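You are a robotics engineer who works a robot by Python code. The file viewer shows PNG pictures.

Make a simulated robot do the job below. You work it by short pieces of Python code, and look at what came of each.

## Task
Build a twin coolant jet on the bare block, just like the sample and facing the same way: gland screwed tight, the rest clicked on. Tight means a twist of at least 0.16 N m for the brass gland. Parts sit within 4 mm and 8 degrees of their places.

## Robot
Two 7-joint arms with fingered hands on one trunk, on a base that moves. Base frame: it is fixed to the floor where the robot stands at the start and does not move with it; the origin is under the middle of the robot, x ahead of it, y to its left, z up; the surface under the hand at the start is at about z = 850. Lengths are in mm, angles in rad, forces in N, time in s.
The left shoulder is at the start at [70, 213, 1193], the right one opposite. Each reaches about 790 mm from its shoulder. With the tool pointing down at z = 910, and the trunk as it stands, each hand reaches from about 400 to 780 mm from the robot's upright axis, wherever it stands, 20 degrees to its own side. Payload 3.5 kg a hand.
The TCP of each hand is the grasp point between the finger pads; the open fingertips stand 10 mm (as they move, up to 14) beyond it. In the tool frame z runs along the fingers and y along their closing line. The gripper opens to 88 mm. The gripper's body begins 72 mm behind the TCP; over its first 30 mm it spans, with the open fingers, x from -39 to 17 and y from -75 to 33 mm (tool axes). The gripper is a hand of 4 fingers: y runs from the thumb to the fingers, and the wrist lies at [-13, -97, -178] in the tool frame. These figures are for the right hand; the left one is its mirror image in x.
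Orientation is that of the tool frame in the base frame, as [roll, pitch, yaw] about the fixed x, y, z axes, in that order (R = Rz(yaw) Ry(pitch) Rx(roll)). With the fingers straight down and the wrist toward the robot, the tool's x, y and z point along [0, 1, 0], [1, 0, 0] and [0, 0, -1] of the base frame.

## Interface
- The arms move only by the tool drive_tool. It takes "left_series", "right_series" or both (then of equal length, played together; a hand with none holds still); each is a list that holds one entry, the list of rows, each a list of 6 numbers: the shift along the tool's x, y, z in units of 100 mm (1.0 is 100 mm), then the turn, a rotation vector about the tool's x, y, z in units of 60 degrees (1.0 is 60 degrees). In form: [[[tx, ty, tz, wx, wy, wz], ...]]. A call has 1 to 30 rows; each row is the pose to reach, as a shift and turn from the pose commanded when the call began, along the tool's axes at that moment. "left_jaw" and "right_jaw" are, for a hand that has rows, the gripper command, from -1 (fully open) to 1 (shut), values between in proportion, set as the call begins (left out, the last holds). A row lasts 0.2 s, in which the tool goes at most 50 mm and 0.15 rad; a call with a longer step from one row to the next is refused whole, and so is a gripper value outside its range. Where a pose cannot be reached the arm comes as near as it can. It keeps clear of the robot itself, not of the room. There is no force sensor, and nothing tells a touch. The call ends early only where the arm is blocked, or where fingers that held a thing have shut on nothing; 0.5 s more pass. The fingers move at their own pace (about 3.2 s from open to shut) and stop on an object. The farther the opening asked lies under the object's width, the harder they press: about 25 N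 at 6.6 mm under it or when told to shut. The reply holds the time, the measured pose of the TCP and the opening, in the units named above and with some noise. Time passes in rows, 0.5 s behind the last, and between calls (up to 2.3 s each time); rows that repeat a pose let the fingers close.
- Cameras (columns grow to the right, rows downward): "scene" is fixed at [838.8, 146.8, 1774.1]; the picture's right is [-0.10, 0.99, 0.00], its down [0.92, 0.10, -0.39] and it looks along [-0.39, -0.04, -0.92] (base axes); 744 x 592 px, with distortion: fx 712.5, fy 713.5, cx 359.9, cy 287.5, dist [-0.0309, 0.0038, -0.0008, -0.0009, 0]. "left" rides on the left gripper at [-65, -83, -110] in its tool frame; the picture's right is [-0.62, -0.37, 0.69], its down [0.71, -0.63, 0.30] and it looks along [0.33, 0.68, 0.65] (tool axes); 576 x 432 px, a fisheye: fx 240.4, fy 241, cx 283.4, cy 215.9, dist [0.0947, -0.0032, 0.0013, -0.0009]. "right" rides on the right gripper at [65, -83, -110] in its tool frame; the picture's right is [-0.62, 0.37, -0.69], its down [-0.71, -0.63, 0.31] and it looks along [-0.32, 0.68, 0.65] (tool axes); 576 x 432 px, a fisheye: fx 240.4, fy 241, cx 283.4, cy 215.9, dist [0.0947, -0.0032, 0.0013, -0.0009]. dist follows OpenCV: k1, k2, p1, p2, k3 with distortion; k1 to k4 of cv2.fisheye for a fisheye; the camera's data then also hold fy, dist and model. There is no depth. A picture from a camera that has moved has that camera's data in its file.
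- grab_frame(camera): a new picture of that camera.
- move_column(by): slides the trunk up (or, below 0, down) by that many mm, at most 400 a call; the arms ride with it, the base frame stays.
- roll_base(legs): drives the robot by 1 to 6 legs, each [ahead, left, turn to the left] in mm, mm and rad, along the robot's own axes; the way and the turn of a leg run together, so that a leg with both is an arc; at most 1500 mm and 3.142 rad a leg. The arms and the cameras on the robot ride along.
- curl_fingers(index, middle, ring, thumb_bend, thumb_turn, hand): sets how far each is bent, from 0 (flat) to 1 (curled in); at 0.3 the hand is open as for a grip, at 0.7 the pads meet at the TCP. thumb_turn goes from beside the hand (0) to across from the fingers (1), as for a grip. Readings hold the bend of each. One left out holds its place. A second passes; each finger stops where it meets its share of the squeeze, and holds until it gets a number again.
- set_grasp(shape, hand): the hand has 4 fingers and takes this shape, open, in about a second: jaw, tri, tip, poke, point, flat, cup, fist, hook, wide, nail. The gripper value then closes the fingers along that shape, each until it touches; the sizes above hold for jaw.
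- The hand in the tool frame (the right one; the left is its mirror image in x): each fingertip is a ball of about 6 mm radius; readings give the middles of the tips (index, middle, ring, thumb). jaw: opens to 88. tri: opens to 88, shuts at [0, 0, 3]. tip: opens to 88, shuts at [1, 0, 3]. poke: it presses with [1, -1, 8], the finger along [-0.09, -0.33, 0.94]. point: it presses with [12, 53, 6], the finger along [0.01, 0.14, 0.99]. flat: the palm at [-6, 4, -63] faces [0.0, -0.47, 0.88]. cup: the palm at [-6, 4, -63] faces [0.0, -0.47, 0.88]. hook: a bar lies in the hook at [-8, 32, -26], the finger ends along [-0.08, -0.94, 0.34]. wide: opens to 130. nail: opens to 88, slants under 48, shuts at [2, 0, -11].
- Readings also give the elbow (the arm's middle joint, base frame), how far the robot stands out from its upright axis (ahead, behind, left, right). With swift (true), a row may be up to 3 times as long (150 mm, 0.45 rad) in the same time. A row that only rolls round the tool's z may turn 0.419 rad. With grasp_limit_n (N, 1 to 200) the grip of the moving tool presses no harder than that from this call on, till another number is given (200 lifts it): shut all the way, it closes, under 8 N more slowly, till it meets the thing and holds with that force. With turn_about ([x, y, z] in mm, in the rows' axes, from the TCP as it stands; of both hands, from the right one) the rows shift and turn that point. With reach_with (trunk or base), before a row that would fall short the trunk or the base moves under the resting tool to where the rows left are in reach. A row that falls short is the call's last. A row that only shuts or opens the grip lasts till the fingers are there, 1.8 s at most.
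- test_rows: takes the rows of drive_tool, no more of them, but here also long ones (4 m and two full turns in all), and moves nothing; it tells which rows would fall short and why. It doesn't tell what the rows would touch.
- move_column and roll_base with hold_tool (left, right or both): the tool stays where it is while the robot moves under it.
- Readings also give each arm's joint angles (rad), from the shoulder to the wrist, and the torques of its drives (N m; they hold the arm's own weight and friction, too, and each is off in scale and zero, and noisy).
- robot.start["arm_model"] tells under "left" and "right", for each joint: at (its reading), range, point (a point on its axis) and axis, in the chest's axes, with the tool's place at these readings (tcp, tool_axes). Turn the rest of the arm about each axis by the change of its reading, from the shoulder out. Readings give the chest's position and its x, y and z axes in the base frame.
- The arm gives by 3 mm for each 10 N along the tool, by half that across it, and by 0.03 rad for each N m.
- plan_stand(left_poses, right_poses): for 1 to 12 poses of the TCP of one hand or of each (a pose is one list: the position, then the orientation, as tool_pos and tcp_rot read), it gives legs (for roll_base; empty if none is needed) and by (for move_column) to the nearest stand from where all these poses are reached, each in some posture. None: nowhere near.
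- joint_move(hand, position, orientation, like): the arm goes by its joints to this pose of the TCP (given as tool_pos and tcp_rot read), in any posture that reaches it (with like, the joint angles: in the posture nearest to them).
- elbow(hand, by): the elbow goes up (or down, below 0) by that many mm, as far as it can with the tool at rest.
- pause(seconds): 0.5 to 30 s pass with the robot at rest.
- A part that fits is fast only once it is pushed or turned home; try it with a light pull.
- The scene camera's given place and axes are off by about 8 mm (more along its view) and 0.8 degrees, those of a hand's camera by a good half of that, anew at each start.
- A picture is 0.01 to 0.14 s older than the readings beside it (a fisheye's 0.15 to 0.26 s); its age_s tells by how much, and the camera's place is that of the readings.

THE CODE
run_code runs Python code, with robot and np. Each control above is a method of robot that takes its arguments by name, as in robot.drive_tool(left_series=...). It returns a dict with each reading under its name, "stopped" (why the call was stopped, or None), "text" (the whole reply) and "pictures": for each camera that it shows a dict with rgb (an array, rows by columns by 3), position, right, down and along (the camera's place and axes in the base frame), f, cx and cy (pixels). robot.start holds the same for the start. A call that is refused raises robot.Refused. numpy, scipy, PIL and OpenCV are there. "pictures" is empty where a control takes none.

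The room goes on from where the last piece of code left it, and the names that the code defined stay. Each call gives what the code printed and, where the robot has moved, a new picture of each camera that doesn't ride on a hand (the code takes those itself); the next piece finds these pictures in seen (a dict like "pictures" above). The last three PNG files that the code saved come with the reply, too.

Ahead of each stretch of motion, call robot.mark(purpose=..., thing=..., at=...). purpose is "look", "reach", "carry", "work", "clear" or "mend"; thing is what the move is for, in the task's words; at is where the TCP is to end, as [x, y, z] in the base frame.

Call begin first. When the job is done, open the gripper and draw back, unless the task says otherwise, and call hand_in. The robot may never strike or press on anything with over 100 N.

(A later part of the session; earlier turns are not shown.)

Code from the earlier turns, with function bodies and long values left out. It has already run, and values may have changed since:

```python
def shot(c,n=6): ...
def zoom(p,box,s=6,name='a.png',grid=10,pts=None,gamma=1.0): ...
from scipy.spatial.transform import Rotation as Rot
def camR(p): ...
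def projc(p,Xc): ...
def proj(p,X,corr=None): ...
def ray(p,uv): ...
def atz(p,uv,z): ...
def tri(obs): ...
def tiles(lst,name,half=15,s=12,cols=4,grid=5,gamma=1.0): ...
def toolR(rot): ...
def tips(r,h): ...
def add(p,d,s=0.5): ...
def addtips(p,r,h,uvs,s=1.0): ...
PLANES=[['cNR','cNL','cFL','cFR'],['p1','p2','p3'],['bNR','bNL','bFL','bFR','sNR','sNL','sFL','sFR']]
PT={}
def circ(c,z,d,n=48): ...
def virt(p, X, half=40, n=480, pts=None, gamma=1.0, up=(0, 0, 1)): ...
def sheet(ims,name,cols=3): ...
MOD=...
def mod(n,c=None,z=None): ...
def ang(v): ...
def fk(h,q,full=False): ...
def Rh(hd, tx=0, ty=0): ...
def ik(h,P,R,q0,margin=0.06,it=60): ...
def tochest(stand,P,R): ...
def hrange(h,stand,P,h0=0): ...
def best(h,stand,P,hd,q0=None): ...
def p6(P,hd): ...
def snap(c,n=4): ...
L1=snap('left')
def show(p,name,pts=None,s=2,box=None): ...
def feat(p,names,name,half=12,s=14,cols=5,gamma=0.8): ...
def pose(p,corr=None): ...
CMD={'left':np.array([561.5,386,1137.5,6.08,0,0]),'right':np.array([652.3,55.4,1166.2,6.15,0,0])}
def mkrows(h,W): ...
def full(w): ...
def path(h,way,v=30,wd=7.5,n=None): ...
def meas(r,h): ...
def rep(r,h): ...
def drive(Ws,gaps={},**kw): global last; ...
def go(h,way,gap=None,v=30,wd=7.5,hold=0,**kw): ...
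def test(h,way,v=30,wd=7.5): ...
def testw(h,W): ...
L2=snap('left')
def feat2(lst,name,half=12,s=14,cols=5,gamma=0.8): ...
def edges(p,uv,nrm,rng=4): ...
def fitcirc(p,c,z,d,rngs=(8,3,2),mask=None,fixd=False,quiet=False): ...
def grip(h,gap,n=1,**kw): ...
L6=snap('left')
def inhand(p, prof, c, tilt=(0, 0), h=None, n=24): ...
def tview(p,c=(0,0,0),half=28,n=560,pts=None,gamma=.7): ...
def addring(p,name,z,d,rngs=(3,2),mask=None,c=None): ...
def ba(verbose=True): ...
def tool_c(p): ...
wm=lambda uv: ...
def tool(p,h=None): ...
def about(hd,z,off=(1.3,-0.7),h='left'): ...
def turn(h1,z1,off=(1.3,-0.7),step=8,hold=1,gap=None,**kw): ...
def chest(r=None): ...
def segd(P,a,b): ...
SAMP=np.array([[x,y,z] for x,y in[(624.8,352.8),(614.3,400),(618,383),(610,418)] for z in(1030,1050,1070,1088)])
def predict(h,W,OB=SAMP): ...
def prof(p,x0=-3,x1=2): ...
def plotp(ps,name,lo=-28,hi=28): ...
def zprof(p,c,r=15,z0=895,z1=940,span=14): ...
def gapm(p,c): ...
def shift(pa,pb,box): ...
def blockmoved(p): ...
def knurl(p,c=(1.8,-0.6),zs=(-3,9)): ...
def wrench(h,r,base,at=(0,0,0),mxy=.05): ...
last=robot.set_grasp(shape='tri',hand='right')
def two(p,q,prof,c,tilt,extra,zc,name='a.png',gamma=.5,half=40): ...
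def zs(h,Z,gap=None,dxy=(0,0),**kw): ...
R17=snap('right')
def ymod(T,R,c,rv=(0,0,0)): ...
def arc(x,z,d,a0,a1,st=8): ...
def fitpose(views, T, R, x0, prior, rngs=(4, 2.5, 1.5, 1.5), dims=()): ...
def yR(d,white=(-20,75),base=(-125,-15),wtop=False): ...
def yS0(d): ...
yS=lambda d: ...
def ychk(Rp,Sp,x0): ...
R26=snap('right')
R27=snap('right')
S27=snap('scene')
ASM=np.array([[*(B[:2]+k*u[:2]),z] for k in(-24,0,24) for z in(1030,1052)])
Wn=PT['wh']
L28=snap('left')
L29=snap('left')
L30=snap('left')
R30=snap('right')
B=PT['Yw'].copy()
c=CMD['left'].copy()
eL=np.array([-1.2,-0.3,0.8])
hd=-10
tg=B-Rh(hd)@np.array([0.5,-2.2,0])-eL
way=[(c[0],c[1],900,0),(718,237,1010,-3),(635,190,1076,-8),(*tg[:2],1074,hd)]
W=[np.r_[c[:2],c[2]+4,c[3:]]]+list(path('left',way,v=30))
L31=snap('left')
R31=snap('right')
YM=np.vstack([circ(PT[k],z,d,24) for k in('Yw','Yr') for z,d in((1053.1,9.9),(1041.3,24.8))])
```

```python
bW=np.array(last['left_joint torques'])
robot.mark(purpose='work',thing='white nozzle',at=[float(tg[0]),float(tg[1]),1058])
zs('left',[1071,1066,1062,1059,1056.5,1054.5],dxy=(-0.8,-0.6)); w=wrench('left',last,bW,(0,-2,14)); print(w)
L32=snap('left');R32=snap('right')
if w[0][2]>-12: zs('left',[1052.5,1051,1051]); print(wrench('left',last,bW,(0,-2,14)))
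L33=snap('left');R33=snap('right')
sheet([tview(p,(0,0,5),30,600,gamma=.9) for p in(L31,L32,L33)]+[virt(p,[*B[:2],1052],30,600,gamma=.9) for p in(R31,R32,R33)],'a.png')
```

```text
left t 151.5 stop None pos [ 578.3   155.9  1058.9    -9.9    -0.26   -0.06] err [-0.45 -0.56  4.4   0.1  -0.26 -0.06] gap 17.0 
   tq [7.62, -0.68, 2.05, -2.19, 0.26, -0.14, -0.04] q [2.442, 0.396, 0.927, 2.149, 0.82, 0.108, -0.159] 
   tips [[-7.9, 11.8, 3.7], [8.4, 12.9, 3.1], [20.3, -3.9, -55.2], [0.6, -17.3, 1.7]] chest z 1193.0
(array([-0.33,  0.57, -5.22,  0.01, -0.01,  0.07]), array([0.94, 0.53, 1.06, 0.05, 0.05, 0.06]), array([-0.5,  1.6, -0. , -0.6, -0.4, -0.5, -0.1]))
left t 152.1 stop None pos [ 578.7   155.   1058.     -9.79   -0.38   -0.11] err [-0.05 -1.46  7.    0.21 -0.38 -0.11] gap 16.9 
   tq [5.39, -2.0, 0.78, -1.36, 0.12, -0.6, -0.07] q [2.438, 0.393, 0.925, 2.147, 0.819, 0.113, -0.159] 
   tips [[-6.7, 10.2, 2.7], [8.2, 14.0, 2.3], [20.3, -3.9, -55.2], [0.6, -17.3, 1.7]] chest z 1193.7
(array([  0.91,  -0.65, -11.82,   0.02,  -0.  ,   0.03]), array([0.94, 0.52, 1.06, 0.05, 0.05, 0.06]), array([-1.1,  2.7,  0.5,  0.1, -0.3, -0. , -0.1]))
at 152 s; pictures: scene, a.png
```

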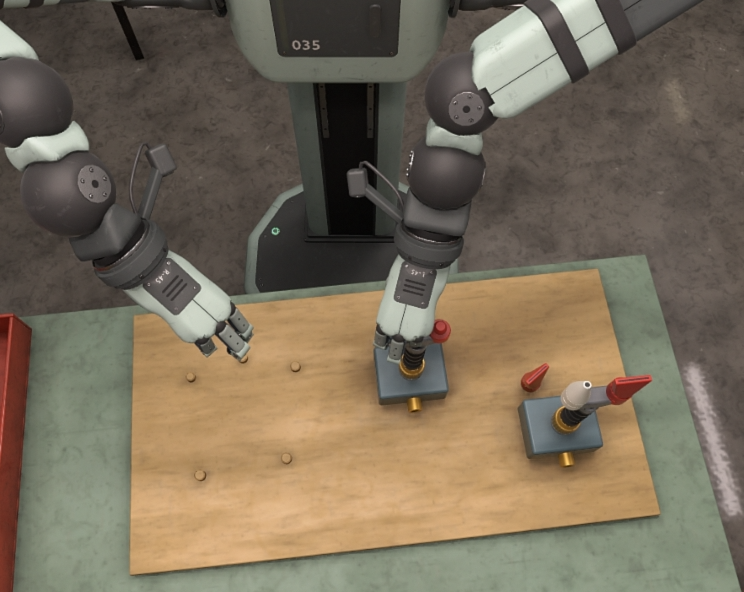

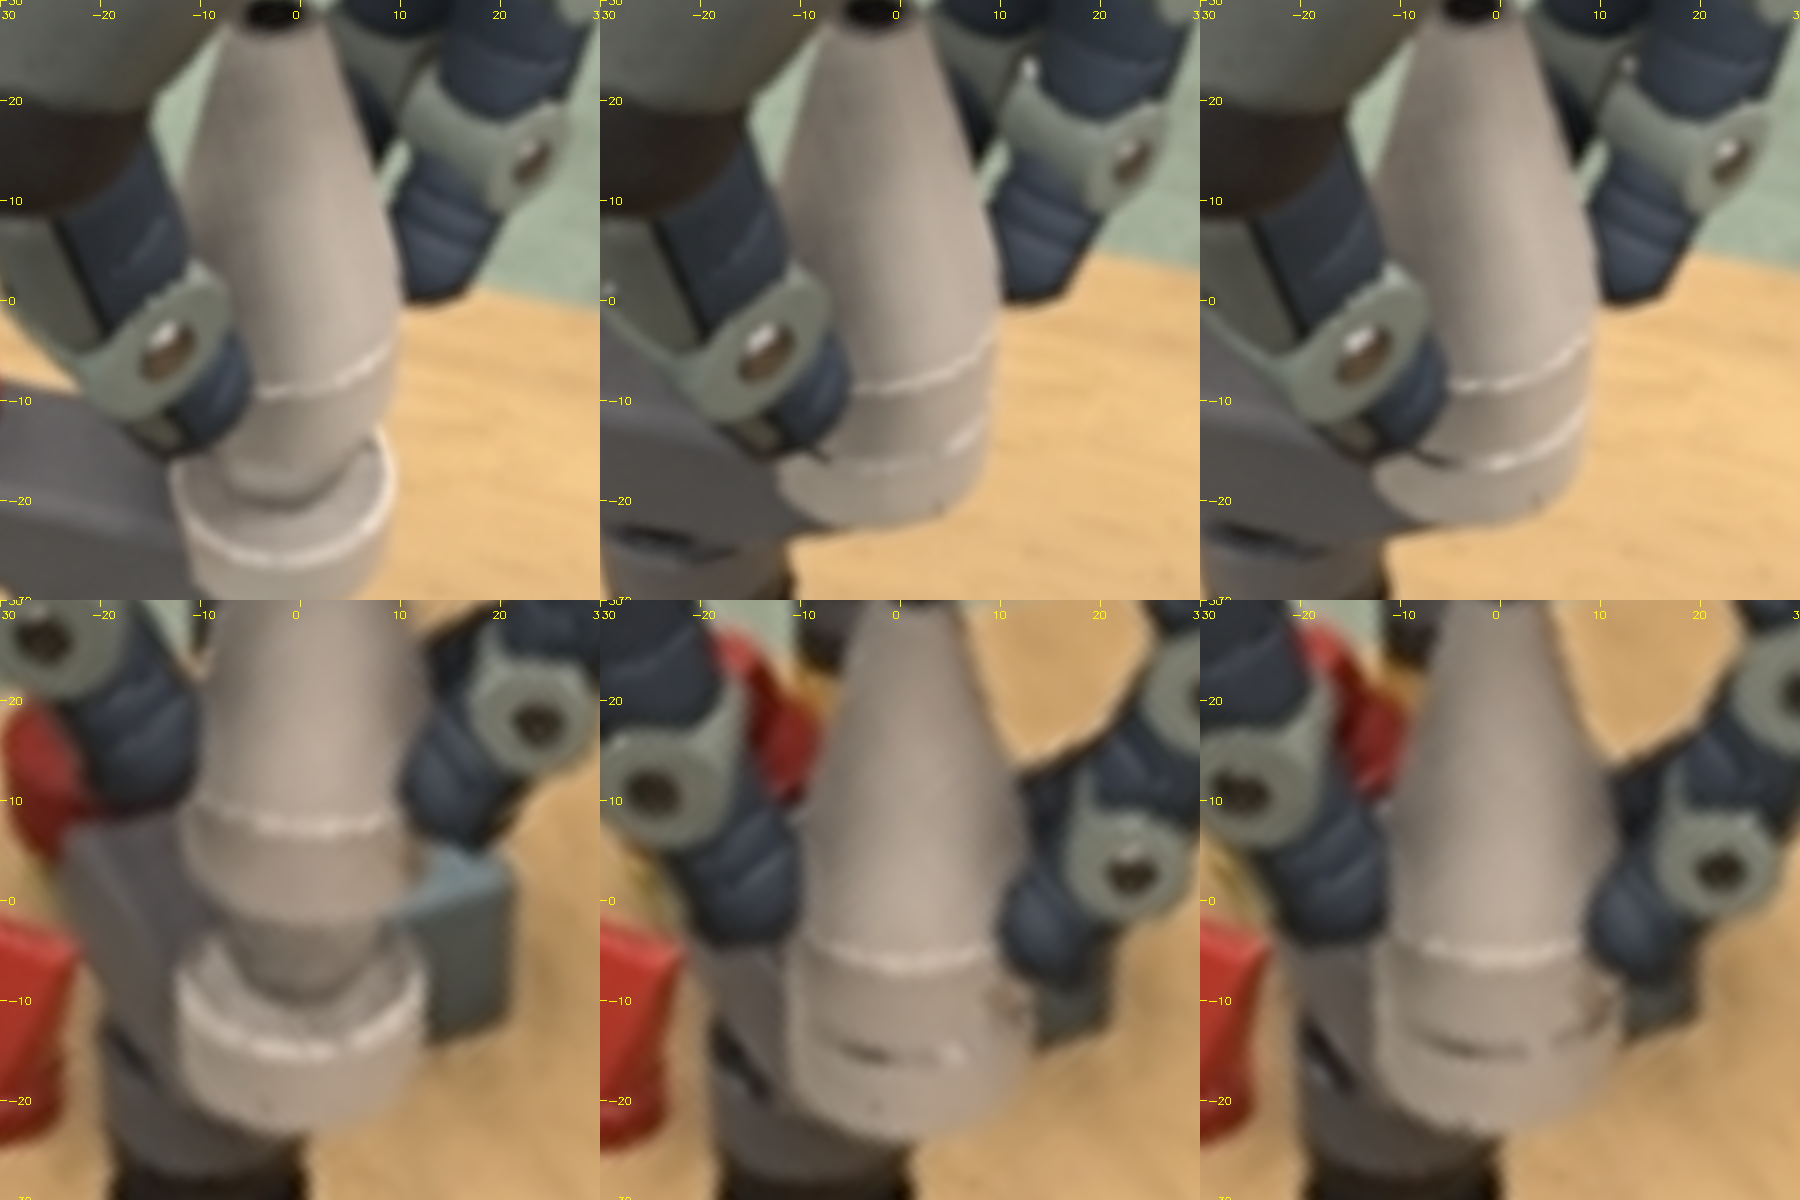

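```python
zs('left',[1054,1057,1059.8,1059.8]); print(wrench('left',last,bW,(0,-2,14)))
L34=snap('left');R34=snap('right')
sheet([tview(p,(0,0,5),30,600,gamma=.9) for p in(L33,L34)]+[virt(p,[*B[:2],1052],30,600,gamma=.9) for p in(R33,R34)],'a.png',2)
```

```text
left t 153.0 stop None pos [ 578.2   157.   1059.5    -9.79    0.15    0.  ] err [-0.55  0.54 -0.3   0.21  0.15  0.  ] gap 16.9 
   tq [10.7, 0.7, 3.75, -3.4, -0.03, 0.78, 0.07] q [2.45, 0.394, 0.929, 2.147, 0.822, 0.096, -0.157] 
   tips [[-6.7, 10.2, 2.7], [8.0, 12.8, 2.9], [20.3, -3.9, -55.2], [0.6, -17.3, 1.7]] chest z 1192.8
(array([-0.16,  0.51,  2.39,  0.  , -0.02,  0.12]), array([0.93, 0.52, 1.05, 0.05, 0.05, 0.06]), array([-0.6,  0.3,  0.2, -2.2, -0.1, -1.6, -0.2]))
at 153 s; pictures: scene, a.png
```

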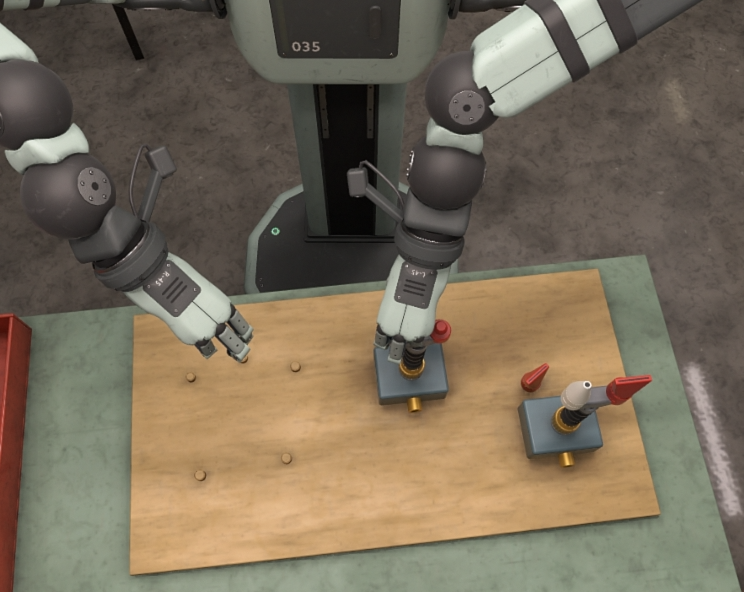

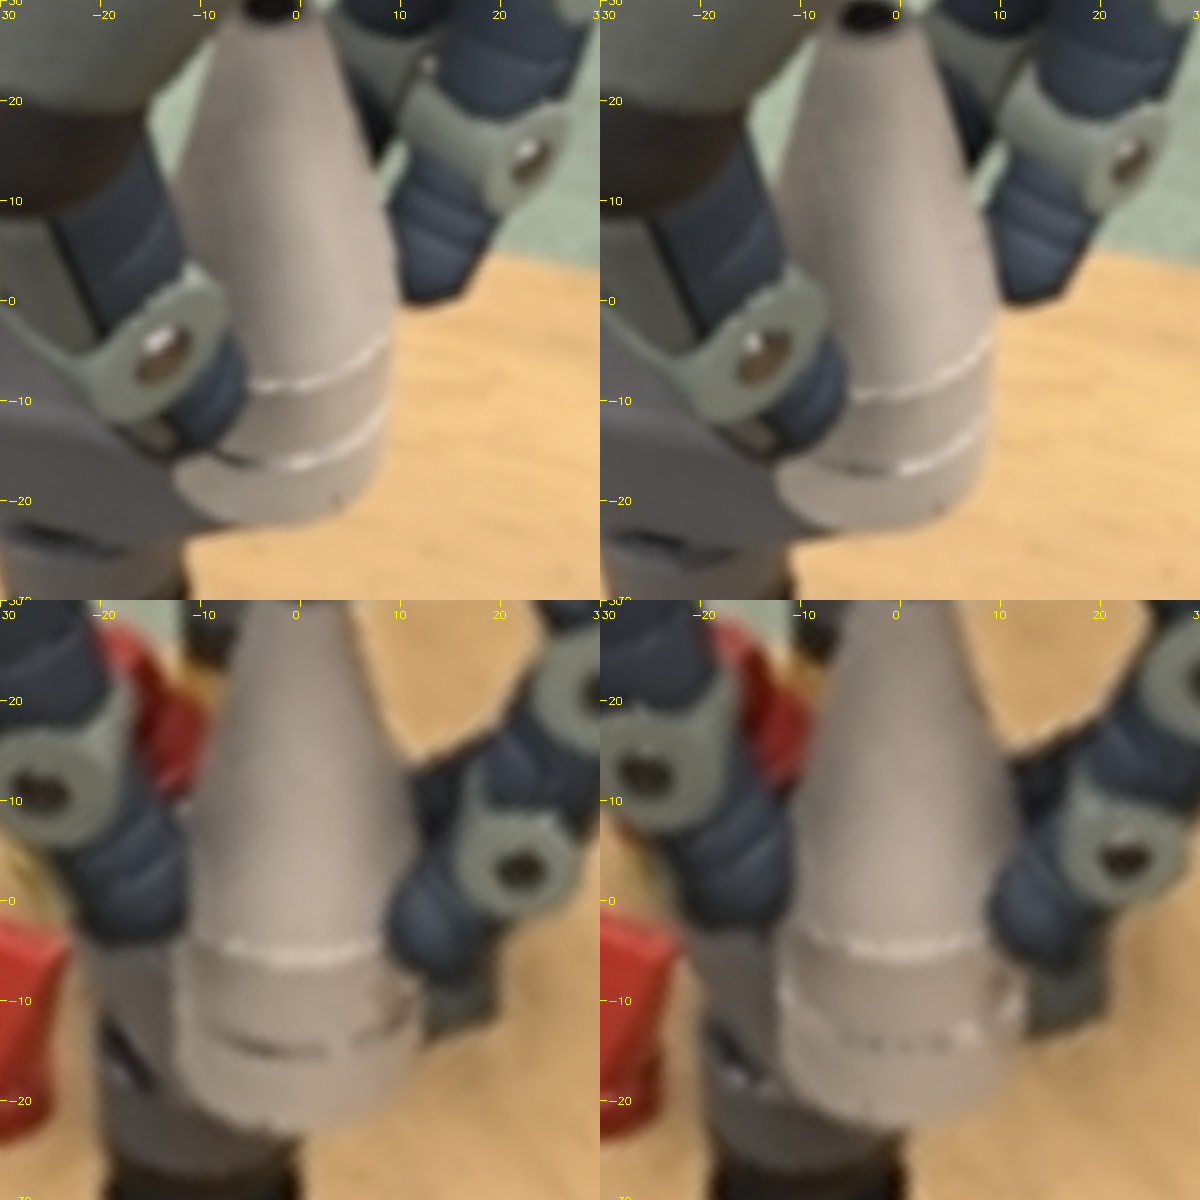

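```python
S34=snap('scene')
N=PT['redtip']
def seg(a,b,n=9): return np.linspace(a,b,n)
def rmod_curves(d=None,h=45.5,w=18.5,t=3.2):
    return [seg((-w,-t,-h),(w,-t,-h),13),seg((-w,t,-h),(w,t,-h),13),seg((-15,0,-h),(15,0,-h),11),arc(0,0,24.6,0,345,15),arc(0,11.5,24.6,0,345,15)]
def rmod(T,R,c=(0,0,0),rv=(0,0,0)): return T+(np.vstack(rmod_curves())@Rot.from_rotvec(np.radians(rv)).as_matrix().T+c)@R.T
RM=rmod(np.r_[N[:2],864],Rh(46.2))
sheet([virt(p,[*N[:2],888],35,600,gamma=.6,pts=RM) for p in(S34,R34,L2,R26,L1,L34)],'a.png')
ASM=np.array([[*PT['Yr'][:2],z] for z in(1030,1053)]+[[*PT['Yw'][:2],z] for z in(1030,1060,1089)]+[[*PT['H'][:2],z] for z in(960,990,1020)])
way=[(578,158,1108,-8,0,0),(545,240,1112,15,0,-6),(535,315,1040,40,0,-13),(548,328,965,46,0,-15),(N[0]-1,N[1]-1,928,46,0,-15),(N[0],N[1],898,46,0,-15)]
for ob in(SAMP,ASM): predict('left',way,ob)
testw('left',way+way[::-1][1:4]+[(565,204,1100,12.5,0,-15),(565,204,1065,12.5,0,-15)])
```

```text
[ 578.  158. 1108.   -8.] True [ 2.55  0.41  0.97  2.09  0.87 -0.05 -0.16] elbow [ 327.  369. 1416.] j5 [ 438.  190. 1341.] d fore/wrist/cam 355 296 312
[ 545.  240. 1112.   15.] True [ 2.67  0.6   0.89  2.28  1.04 -0.03  0.18] elbow [ 283.  417. 1414.] j5 [ 398.  239. 1344.] d fore/wrist/cam 360 290 275
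[ 535.  315. 1040.   40.] True [2.56 0.69 0.71 2.4  1.12 0.27 0.59] elbow [ 297.  445. 1381.] j5 [ 402.  277. 1277.] d fore/wrist/cam 301 240 191
[548. 328. 965.  46.] True [2.31 0.64 0.62 2.33 1.05 0.53 0.71] elbow [ 348.  439. 1341.] j5 [ 432.  284. 1204.] d fore/wrist/cam 235 199 154
[561. 340. 928.  46.] True [2.18 0.67 0.59 2.23 0.96 0.62 0.59] elbow [ 360.  447. 1313.] j5 [ 450.  302. 1168.] d fore/wrist/cam 199 179 137
[562. 341. 898.  46.] True [2.08 0.66 0.57 2.18 0.9  0.69 0.56] elbow [ 373.  446. 1292.] j5 [ 455.  306. 1139.] d fore/wrist/cam 183 177 136
[ 578.  158. 1108.   -8.] True [ 2.55  0.41  0.97  2.09  0.87 -0.05 -0.16] elbow [ 327.  369. 1416.] j5 [ 438.  190. 1341.] d fore/wrist/cam 290 219 166
[ 545.  240. 1112.   15.] True [ 2.67  0.6   0.89  2.28  1.04 -0.03  0.18] elbow [ 283.  417. 1414.] j5 [ 398.  239. 1344.] d fore/wrist/cam 321 254 170
[ 535.  315. 1040.   40.] True [2.56 0.69 0.71 2.4  1.12 0.27 0.59] elbow [ 297.  445. 1381.] j5 [ 402.  277. 1277.] d fore/wrist/cam 282 227 131
[548. 328. 965.  46.] True [2.31 0.64 0.62 2.33 1.05 0.53 0.71] elbow [ 348.  439. 1341.] j5 [ 432.  284. 1204.] d fore/wrist/cam 216 177 73
[561. 340. 928.  46.] True [2.18 0.67 0.59 2.23 0.96 0.62 0.59] elbow [ 360.  447. 1313.] j5 [ 450.  302. 1168.] d fore/wrist/cam 190 162 64
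[562. 341. 898.  46.] True [2.08 0.66 0.57 2.18 0.9  0.69 0.56] elbow [ 373.  446. 1292.] j5 [ 455.  306. 1139.] d fore/wrist/cam 172 156 65
every row is in reach
left fingertips at the last pose, as now bent (base frame): [[576.0, 199.0, 1064.0], [575.0, 213.0, 1060.0], [553.0, 236.0, 1113.0], [548.0, 199.0, 1064.0]]
at 153 s; pictures: scene, a.png
```

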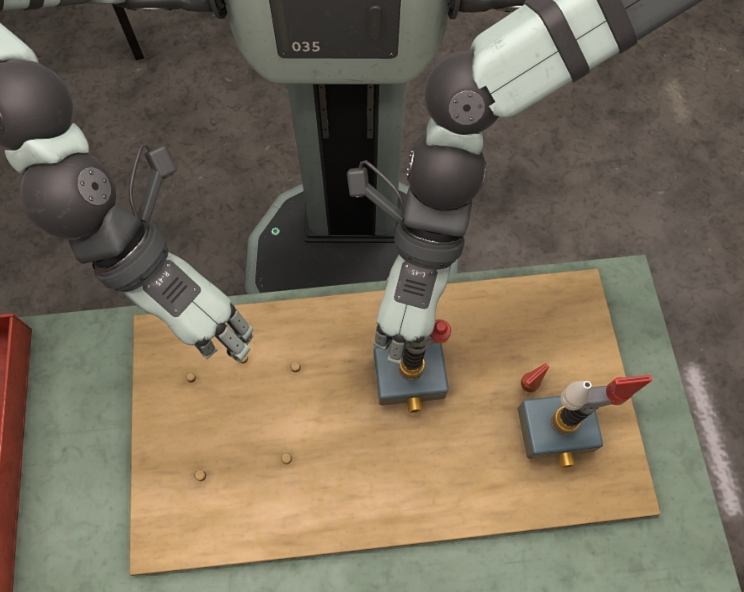

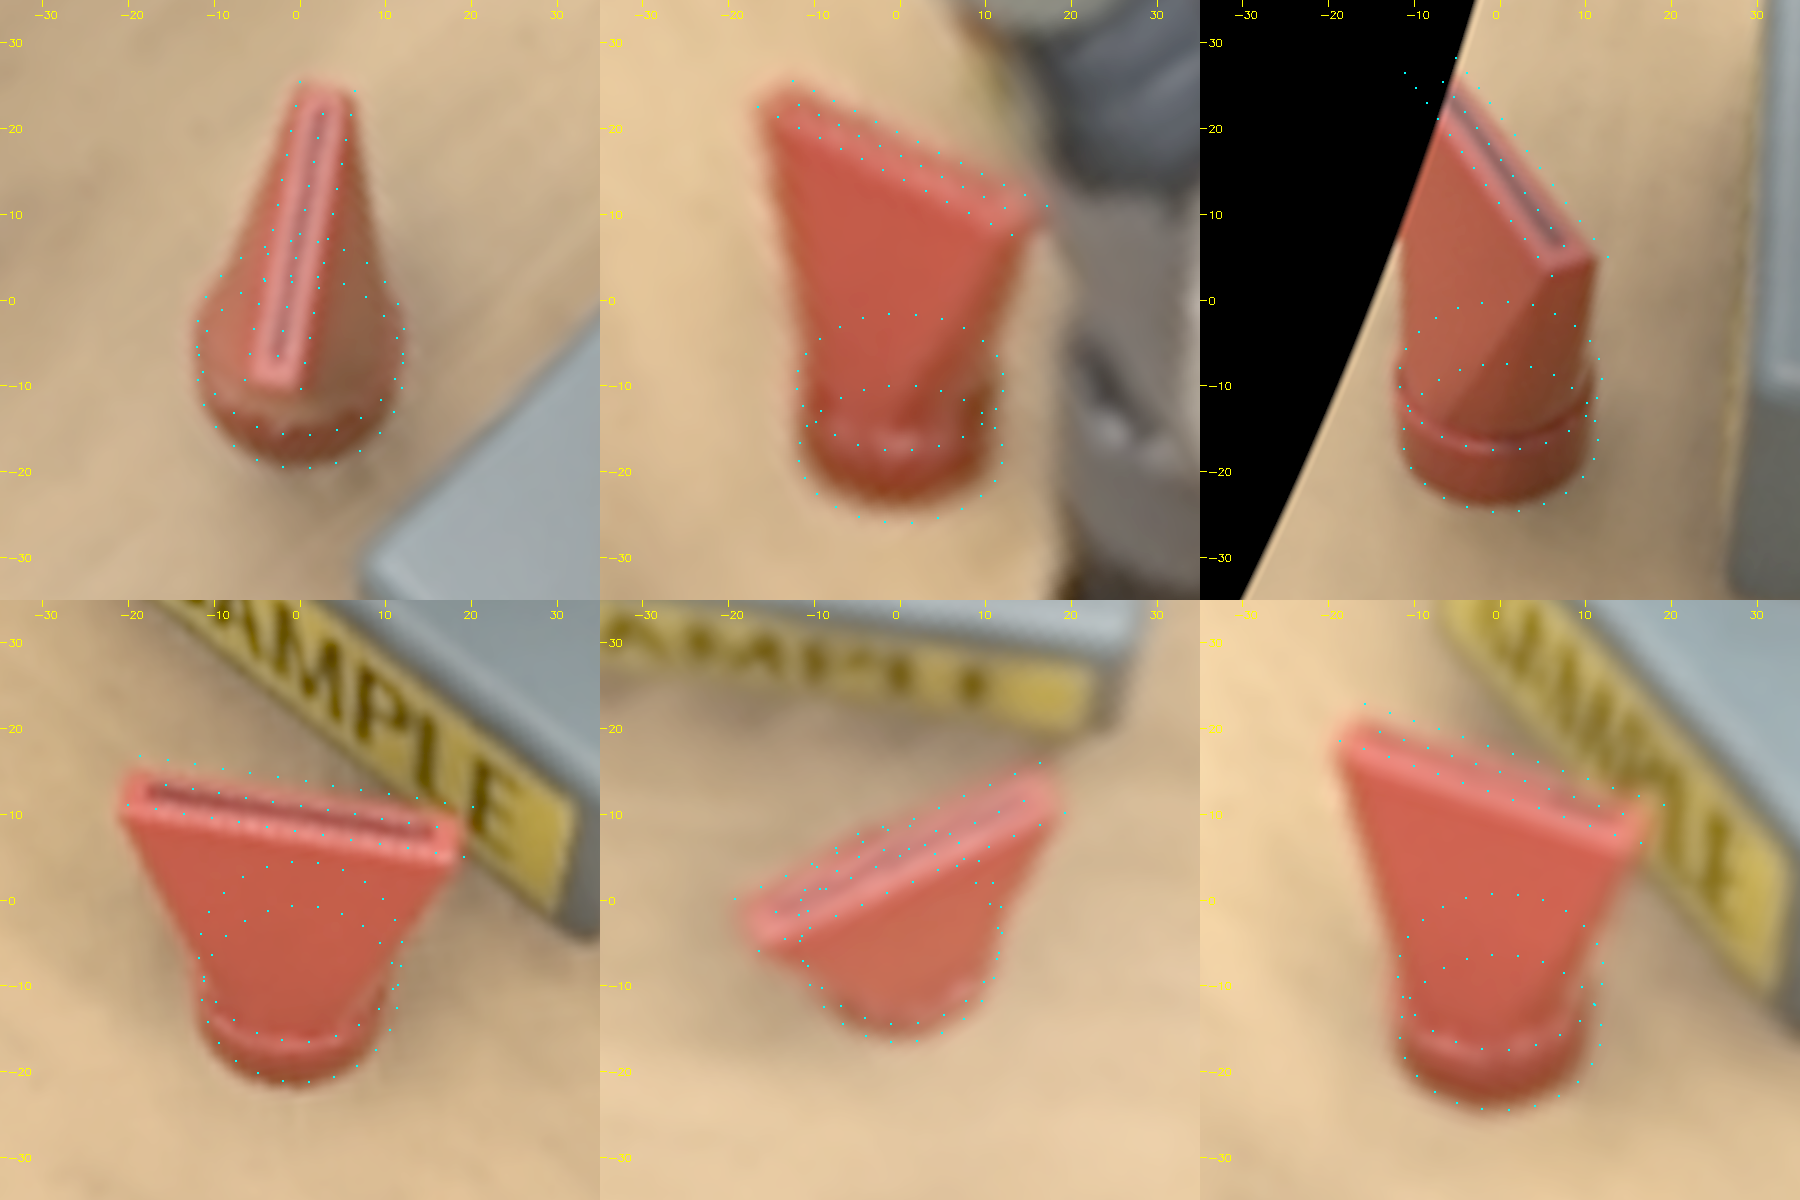

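```python
robot.mark(purpose='clear',thing='white nozzle',at=[578,158,1108])
c=CMD['left'].copy()
zs('left',[1057.3],gap=38)
if last['left_finger_gap']<30: grip('left',38,1)
robot.mark(purpose='reach',thing='red nozzle',at=[float(N[0]),float(N[1]),898])
tg=N+Rh(46)@np.array([0.8,0,0])-eL
W=path('left',[(c[0],c[1]+2,1106,-8,0,0),(555,240,1112,15,0,-6),(548,316,1040,40,0,-13),(552,330,968,46,0,-15),(tg[0]-.5,tg[1]-.5,924,46,0,-15)],v=32)
print(W.round(0))
drive({'left':list(W)+[W[-1]]*2},{'left':32})
L35=snap('left');R35=snap('right');S35=snap('scene')
tp=tool(L35)[0]+np.array(last['left_fingertips'])@tool(L35)[1].T; print(tool(L35)[0])
sheet([virt(p,[*N[:2],905],50,800,gamma=.6,pts=np.vstack([RM,tp])) for p in(L35,R35)],'a.png',2)
PT['Nw']=np.r_[PT['Yw'][:2],1089]
feat2([(S35,'Nw'),(S35,'Yr'),(R35,'Nw'),(R35,'Yr')],'c.png',half=16,s=12,cols=4)
```

```text
left t 153.7 stop None pos [ 577.5   155.2  1059.2    -9.79   -0.21   -0.06] err [-1.25 -1.26  1.9   0.21 -0.21 -0.06] gap 19.2 
   tq [9.29, -0.41, 3.15, -2.74, -0.08, 0.23, -0.01] q [2.447, 0.393, 0.927, 2.149, 0.822, 0.101, -0.155] 
   tips [[-6.9, 12.8, 3.3], [7.9, 14.0, 3.8], [20.3, -3.9, -55.2], [0.0, -21.0, 2.0]] chest z 1193.1
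left t 154.4 stop None pos [ 578.4   155.3  1058.5    -9.79   -0.09   -0.06] err [-0.35 -1.16  1.2   0.21 -0.09 -0.06] gap 38.2 
   tq [10.49, 0.12, 3.8, -3.06, -0.16, 0.41, 0.03] q [2.445, 0.393, 0.927, 2.149, 0.82, 0.103, -0.155] 
   tips [[-8.4, 24.9, 4.7], [7.0, 25.7, 2.6], [20.6, -5.7, -48.2], [-0.1, -26.6, 2.6]] chest z 1193.0
[[ 579.  157. 1074.  -10.    0.    0.]
 [ 579.  158. 1103.   -8.    0.    0.]
 [ 577.  166. 1108.   -5.    0.   -0.]
 [ 569.  189. 1110.    1.    0.   -2.]
 [ 560.  218. 1112.    9.    0.   -4.]
 [ 555.  243. 1112.   16.    0.   -6.]
 [ 552.  266. 1102.   23.    0.   -8.]
 [ 550.  288. 1083.   30.    0.  -10.]
 [ 548.  307. 1058.   37.    0.  -12.]
 [ 548.  318. 1034.   41.    0.  -13.]
 [ 549.  323. 1007.   44.    0.  -14.]
 [ 551.  328.  978.   46.    0.  -15.]
 [ 555.  334.  951.   46.    0.  -15.]
 [ 559.  339.  932.   46.    0.  -15.]
 [ 562.  341.  924.   46.    0.  -15.]]
left t 158.7 stop None pos [559.5  339.1  923.9   46.17   0.09 -14.73] err [-2.18 -2.32 -0.1   0.17  0.09  0.27] gap 33.2 
   tq [9.89, -3.17, 3.49, -1.12, 0.08, 0.52, 0.04] q [2.18, 0.637, 0.581, 2.239, 0.965, 0.625, 0.635] 
   tips [[-6.2, 22.0, 2.9], [7.0, 21.4, 2.7], [20.6, -6.0, -46.1], [0.0, -23.4, 1.9]] chest z 1192.2
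[559.729 337.786 923.804]
[('scene', 'Nw', (398.4, 319.0)), ('scene', 'Yr', (440.4, 325.5)), ('right', 'Nw', (222.8, 75.3)), ('right', 'Yr', (204.5, 68.8))]
at 159 s; pictures: scene, a.png, c.png
```

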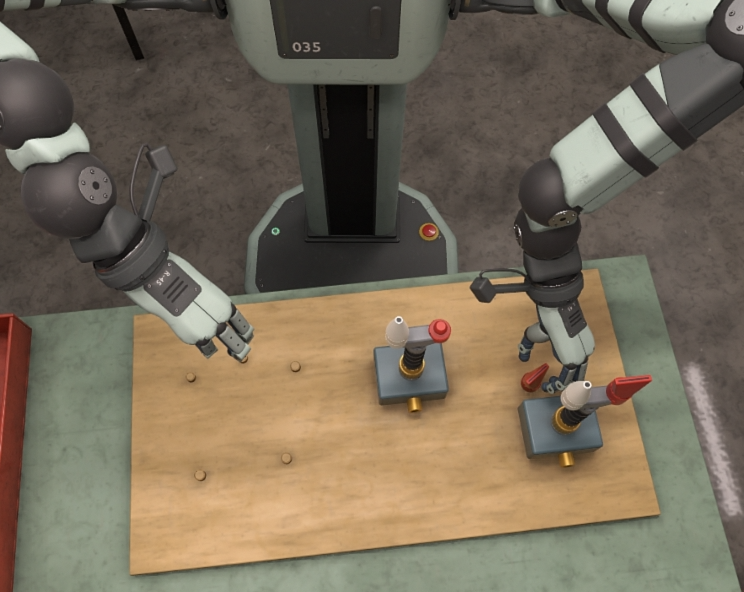

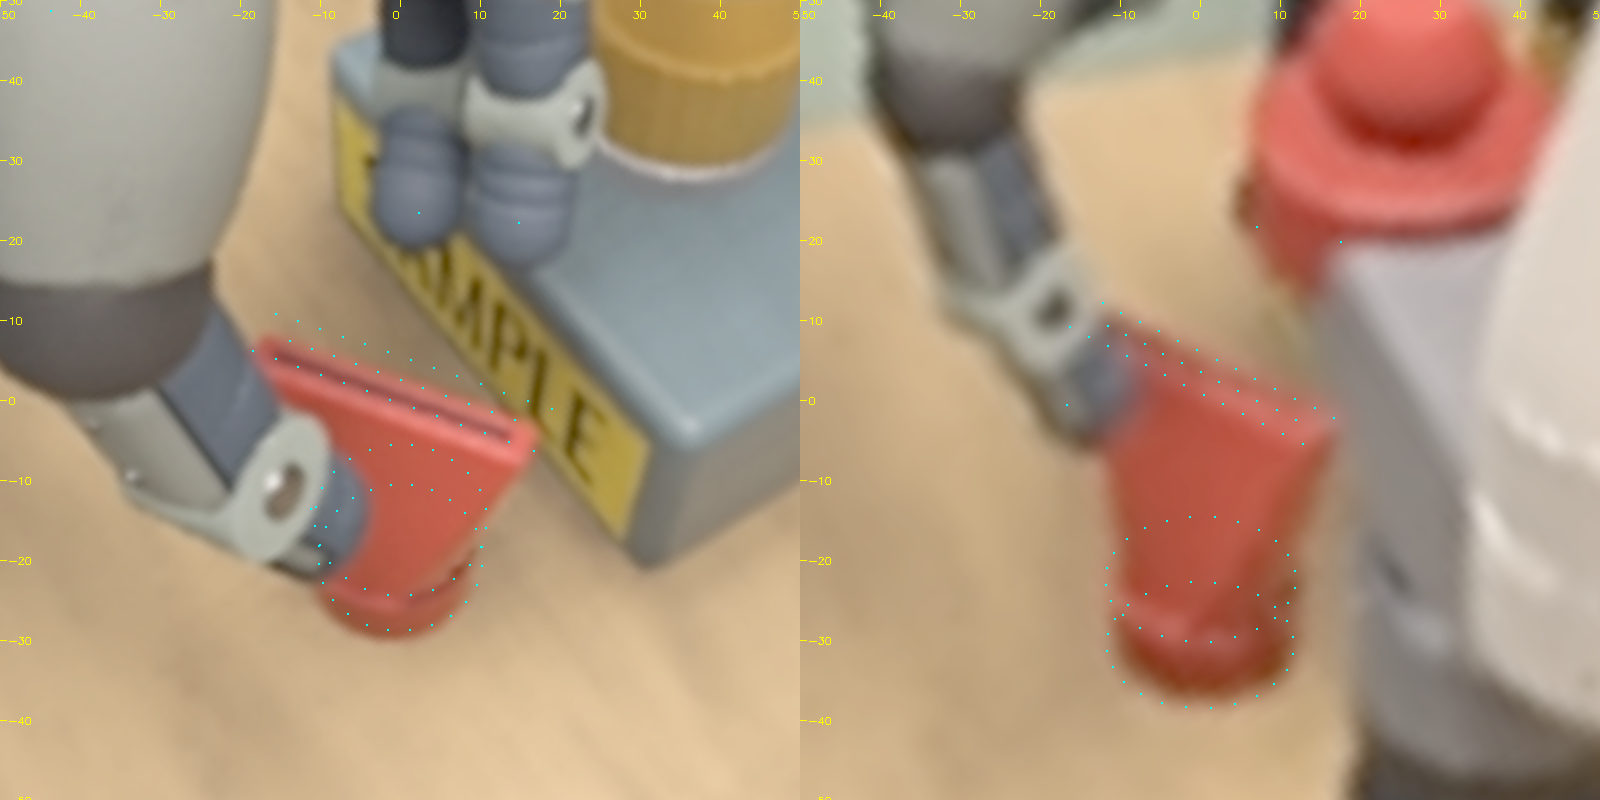

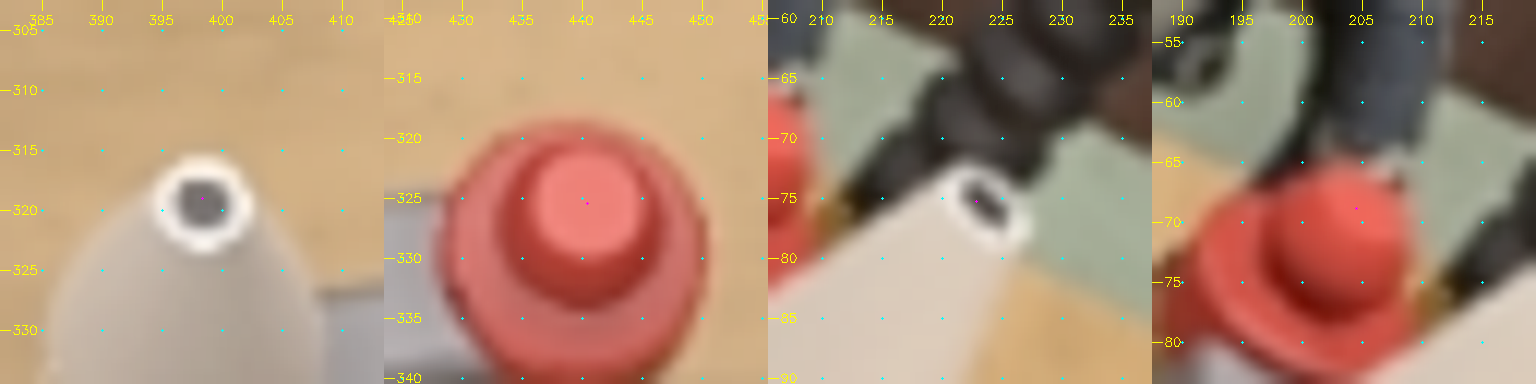

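```python
c=CMD['left'].copy(); bR=np.array(last['left_joint torques'])
zs('left',[920,914,908,902,898.5,897.5,897.5],gap=22,dxy=(0,1.7)); print(wrench('left',last,bR))
L36=snap('left');S36=snap('scene')
grip('left',0,2,grasp_limit_n=10)
L37=snap('left');S37=snap('scene');R37=snap('right')
sheet([virt(p,[*N[:2],895],35,600,gamma=.6,pts=RM) for p in(L36,L37,R37,S36,S37)],'a.png',3)
```

```text
left t 160.1 stop None pos [559.5  341.4  898.1   46.24   0.03 -14.73] err [-2.18 -1.72  0.6   0.24  0.03  0.27] gap 23.5 
   tq [10.54, -2.33, 3.25, -0.79, 0.06, 0.45, -0.01] q [2.103, 0.635, 0.557, 2.203, 0.909, 0.689, 0.6] 
   tips [[-6.7, 17.3, 3.6], [7.3, 16.7, 3.1], [20.9, -6.1, -44.8], [-0.5, -17.8, 2.2]] chest z 1192.2
(array([-1.55,  0.15,  1.91, -0.01,  0.  , -0.04]), array([1.09, 0.54, 1.38, 0.05, 0.05, 0.07]), array([-0.8, -2. ,  0.7, -0. ,  1.1,  0.3,  0.3]))
left t 162.0 stop None pos [559.7  341.6  898.3   46.11   0.09 -14.73] err [-1.98 -1.52  0.8   0.11  0.09  0.27] gap 9.1 
   tq [10.2, -2.43, 2.96, -0.7, 0.15, 0.26, 0.0] q [2.105, 0.635, 0.557, 2.201, 0.908, 0.689, 0.599] 
   tips [[-7.7, 8.8, 2.9], [7.2, 7.6, 3.0], [21.5, -6.7, -51.8], [-1.2, -12.0, 2.6]] chest z 1192.2
at 162 s; pictures: scene, a.png
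```

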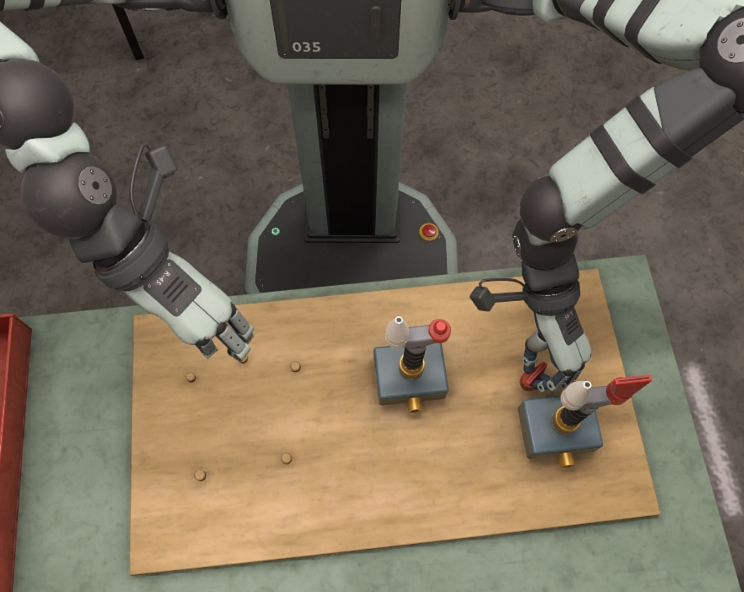

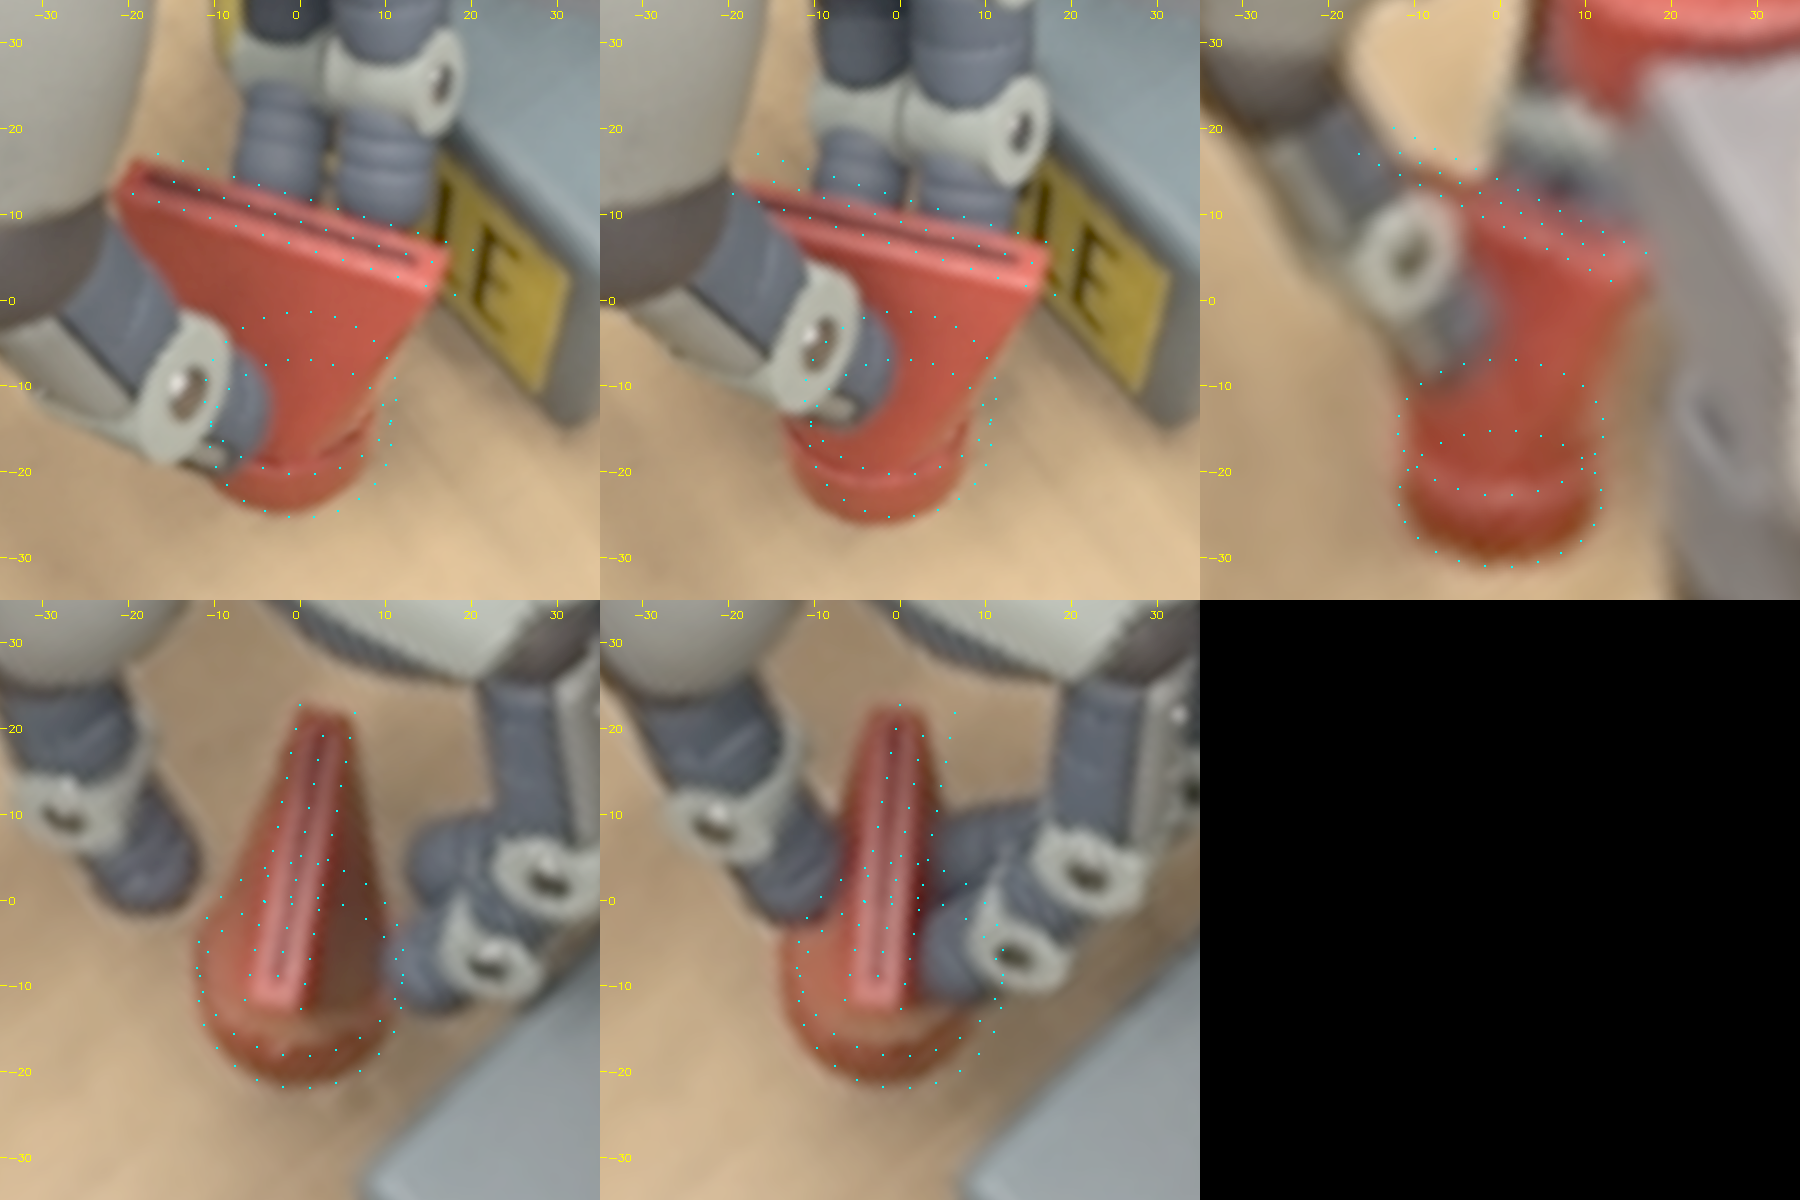

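```python
B=PT['Yr'].copy(); c=CMD['left'].copy(); hd=7.5
tg=B-Rh(hd)@np.array([-0.5,-1.5,0])-eL
robot.mark(purpose='carry',thing='red nozzle',at=[float(tg[0]),float(tg[1]),1076])
W=[np.r_[c[:2],c[2]+4,c[3:]]]+list(path('left',[(c[0]-.5,c[1]-.5,920,46,0,-15),(552,330,972,45,0,-15),(549,305,1050,34,0,-15),(556,252,1092,18,0,-15),(*tg[:2],1093.5,hd,0,-15)],v=28))
drive({'left':W+[W[-1]]*2})
L38=snap('left');R38=snap('right');S38=snap('scene')
T=tool(L38)[0]; print(T)
YM=np.vstack([circ(PT['Yr'],z,d,24) for z,d in((1053.1,9.9),(1042.3,24.8))]+[circ(PT['Yw'],1089,9,24)])
P=np.vstack([rmod(T,Rh(13),(-0.5,-1.5,34)),YM])
sheet([virt(p,[*B[:2],1075],45,600,gamma=.6,pts=pp) for pp in(None,P) for p in(L38,R38,S38)],'a.png',3)
```

```text
left t 165.6 stop None pos [ 568.4   203.4  1093.5     7.54    0.14  -14.78] err [ 0.8  -1.74  0.    0.04  0.14  0.22] gap 9.0 
   tq [8.63, -2.09, 3.73, -3.1, -0.37, 0.46, -0.02] q [2.555, 0.656, 0.89, 2.244, 0.848, 0.066, 0.072] 
   tips [[-7.7, 8.8, 2.9], [7.2, 7.6, 3.0], [20.4, -3.0, -54.3], [-1.2, -12.0, 2.6]] chest z 1193.1
[ 567.913  203.467 1093.768]
at 166 s; pictures: scene, a.png
```

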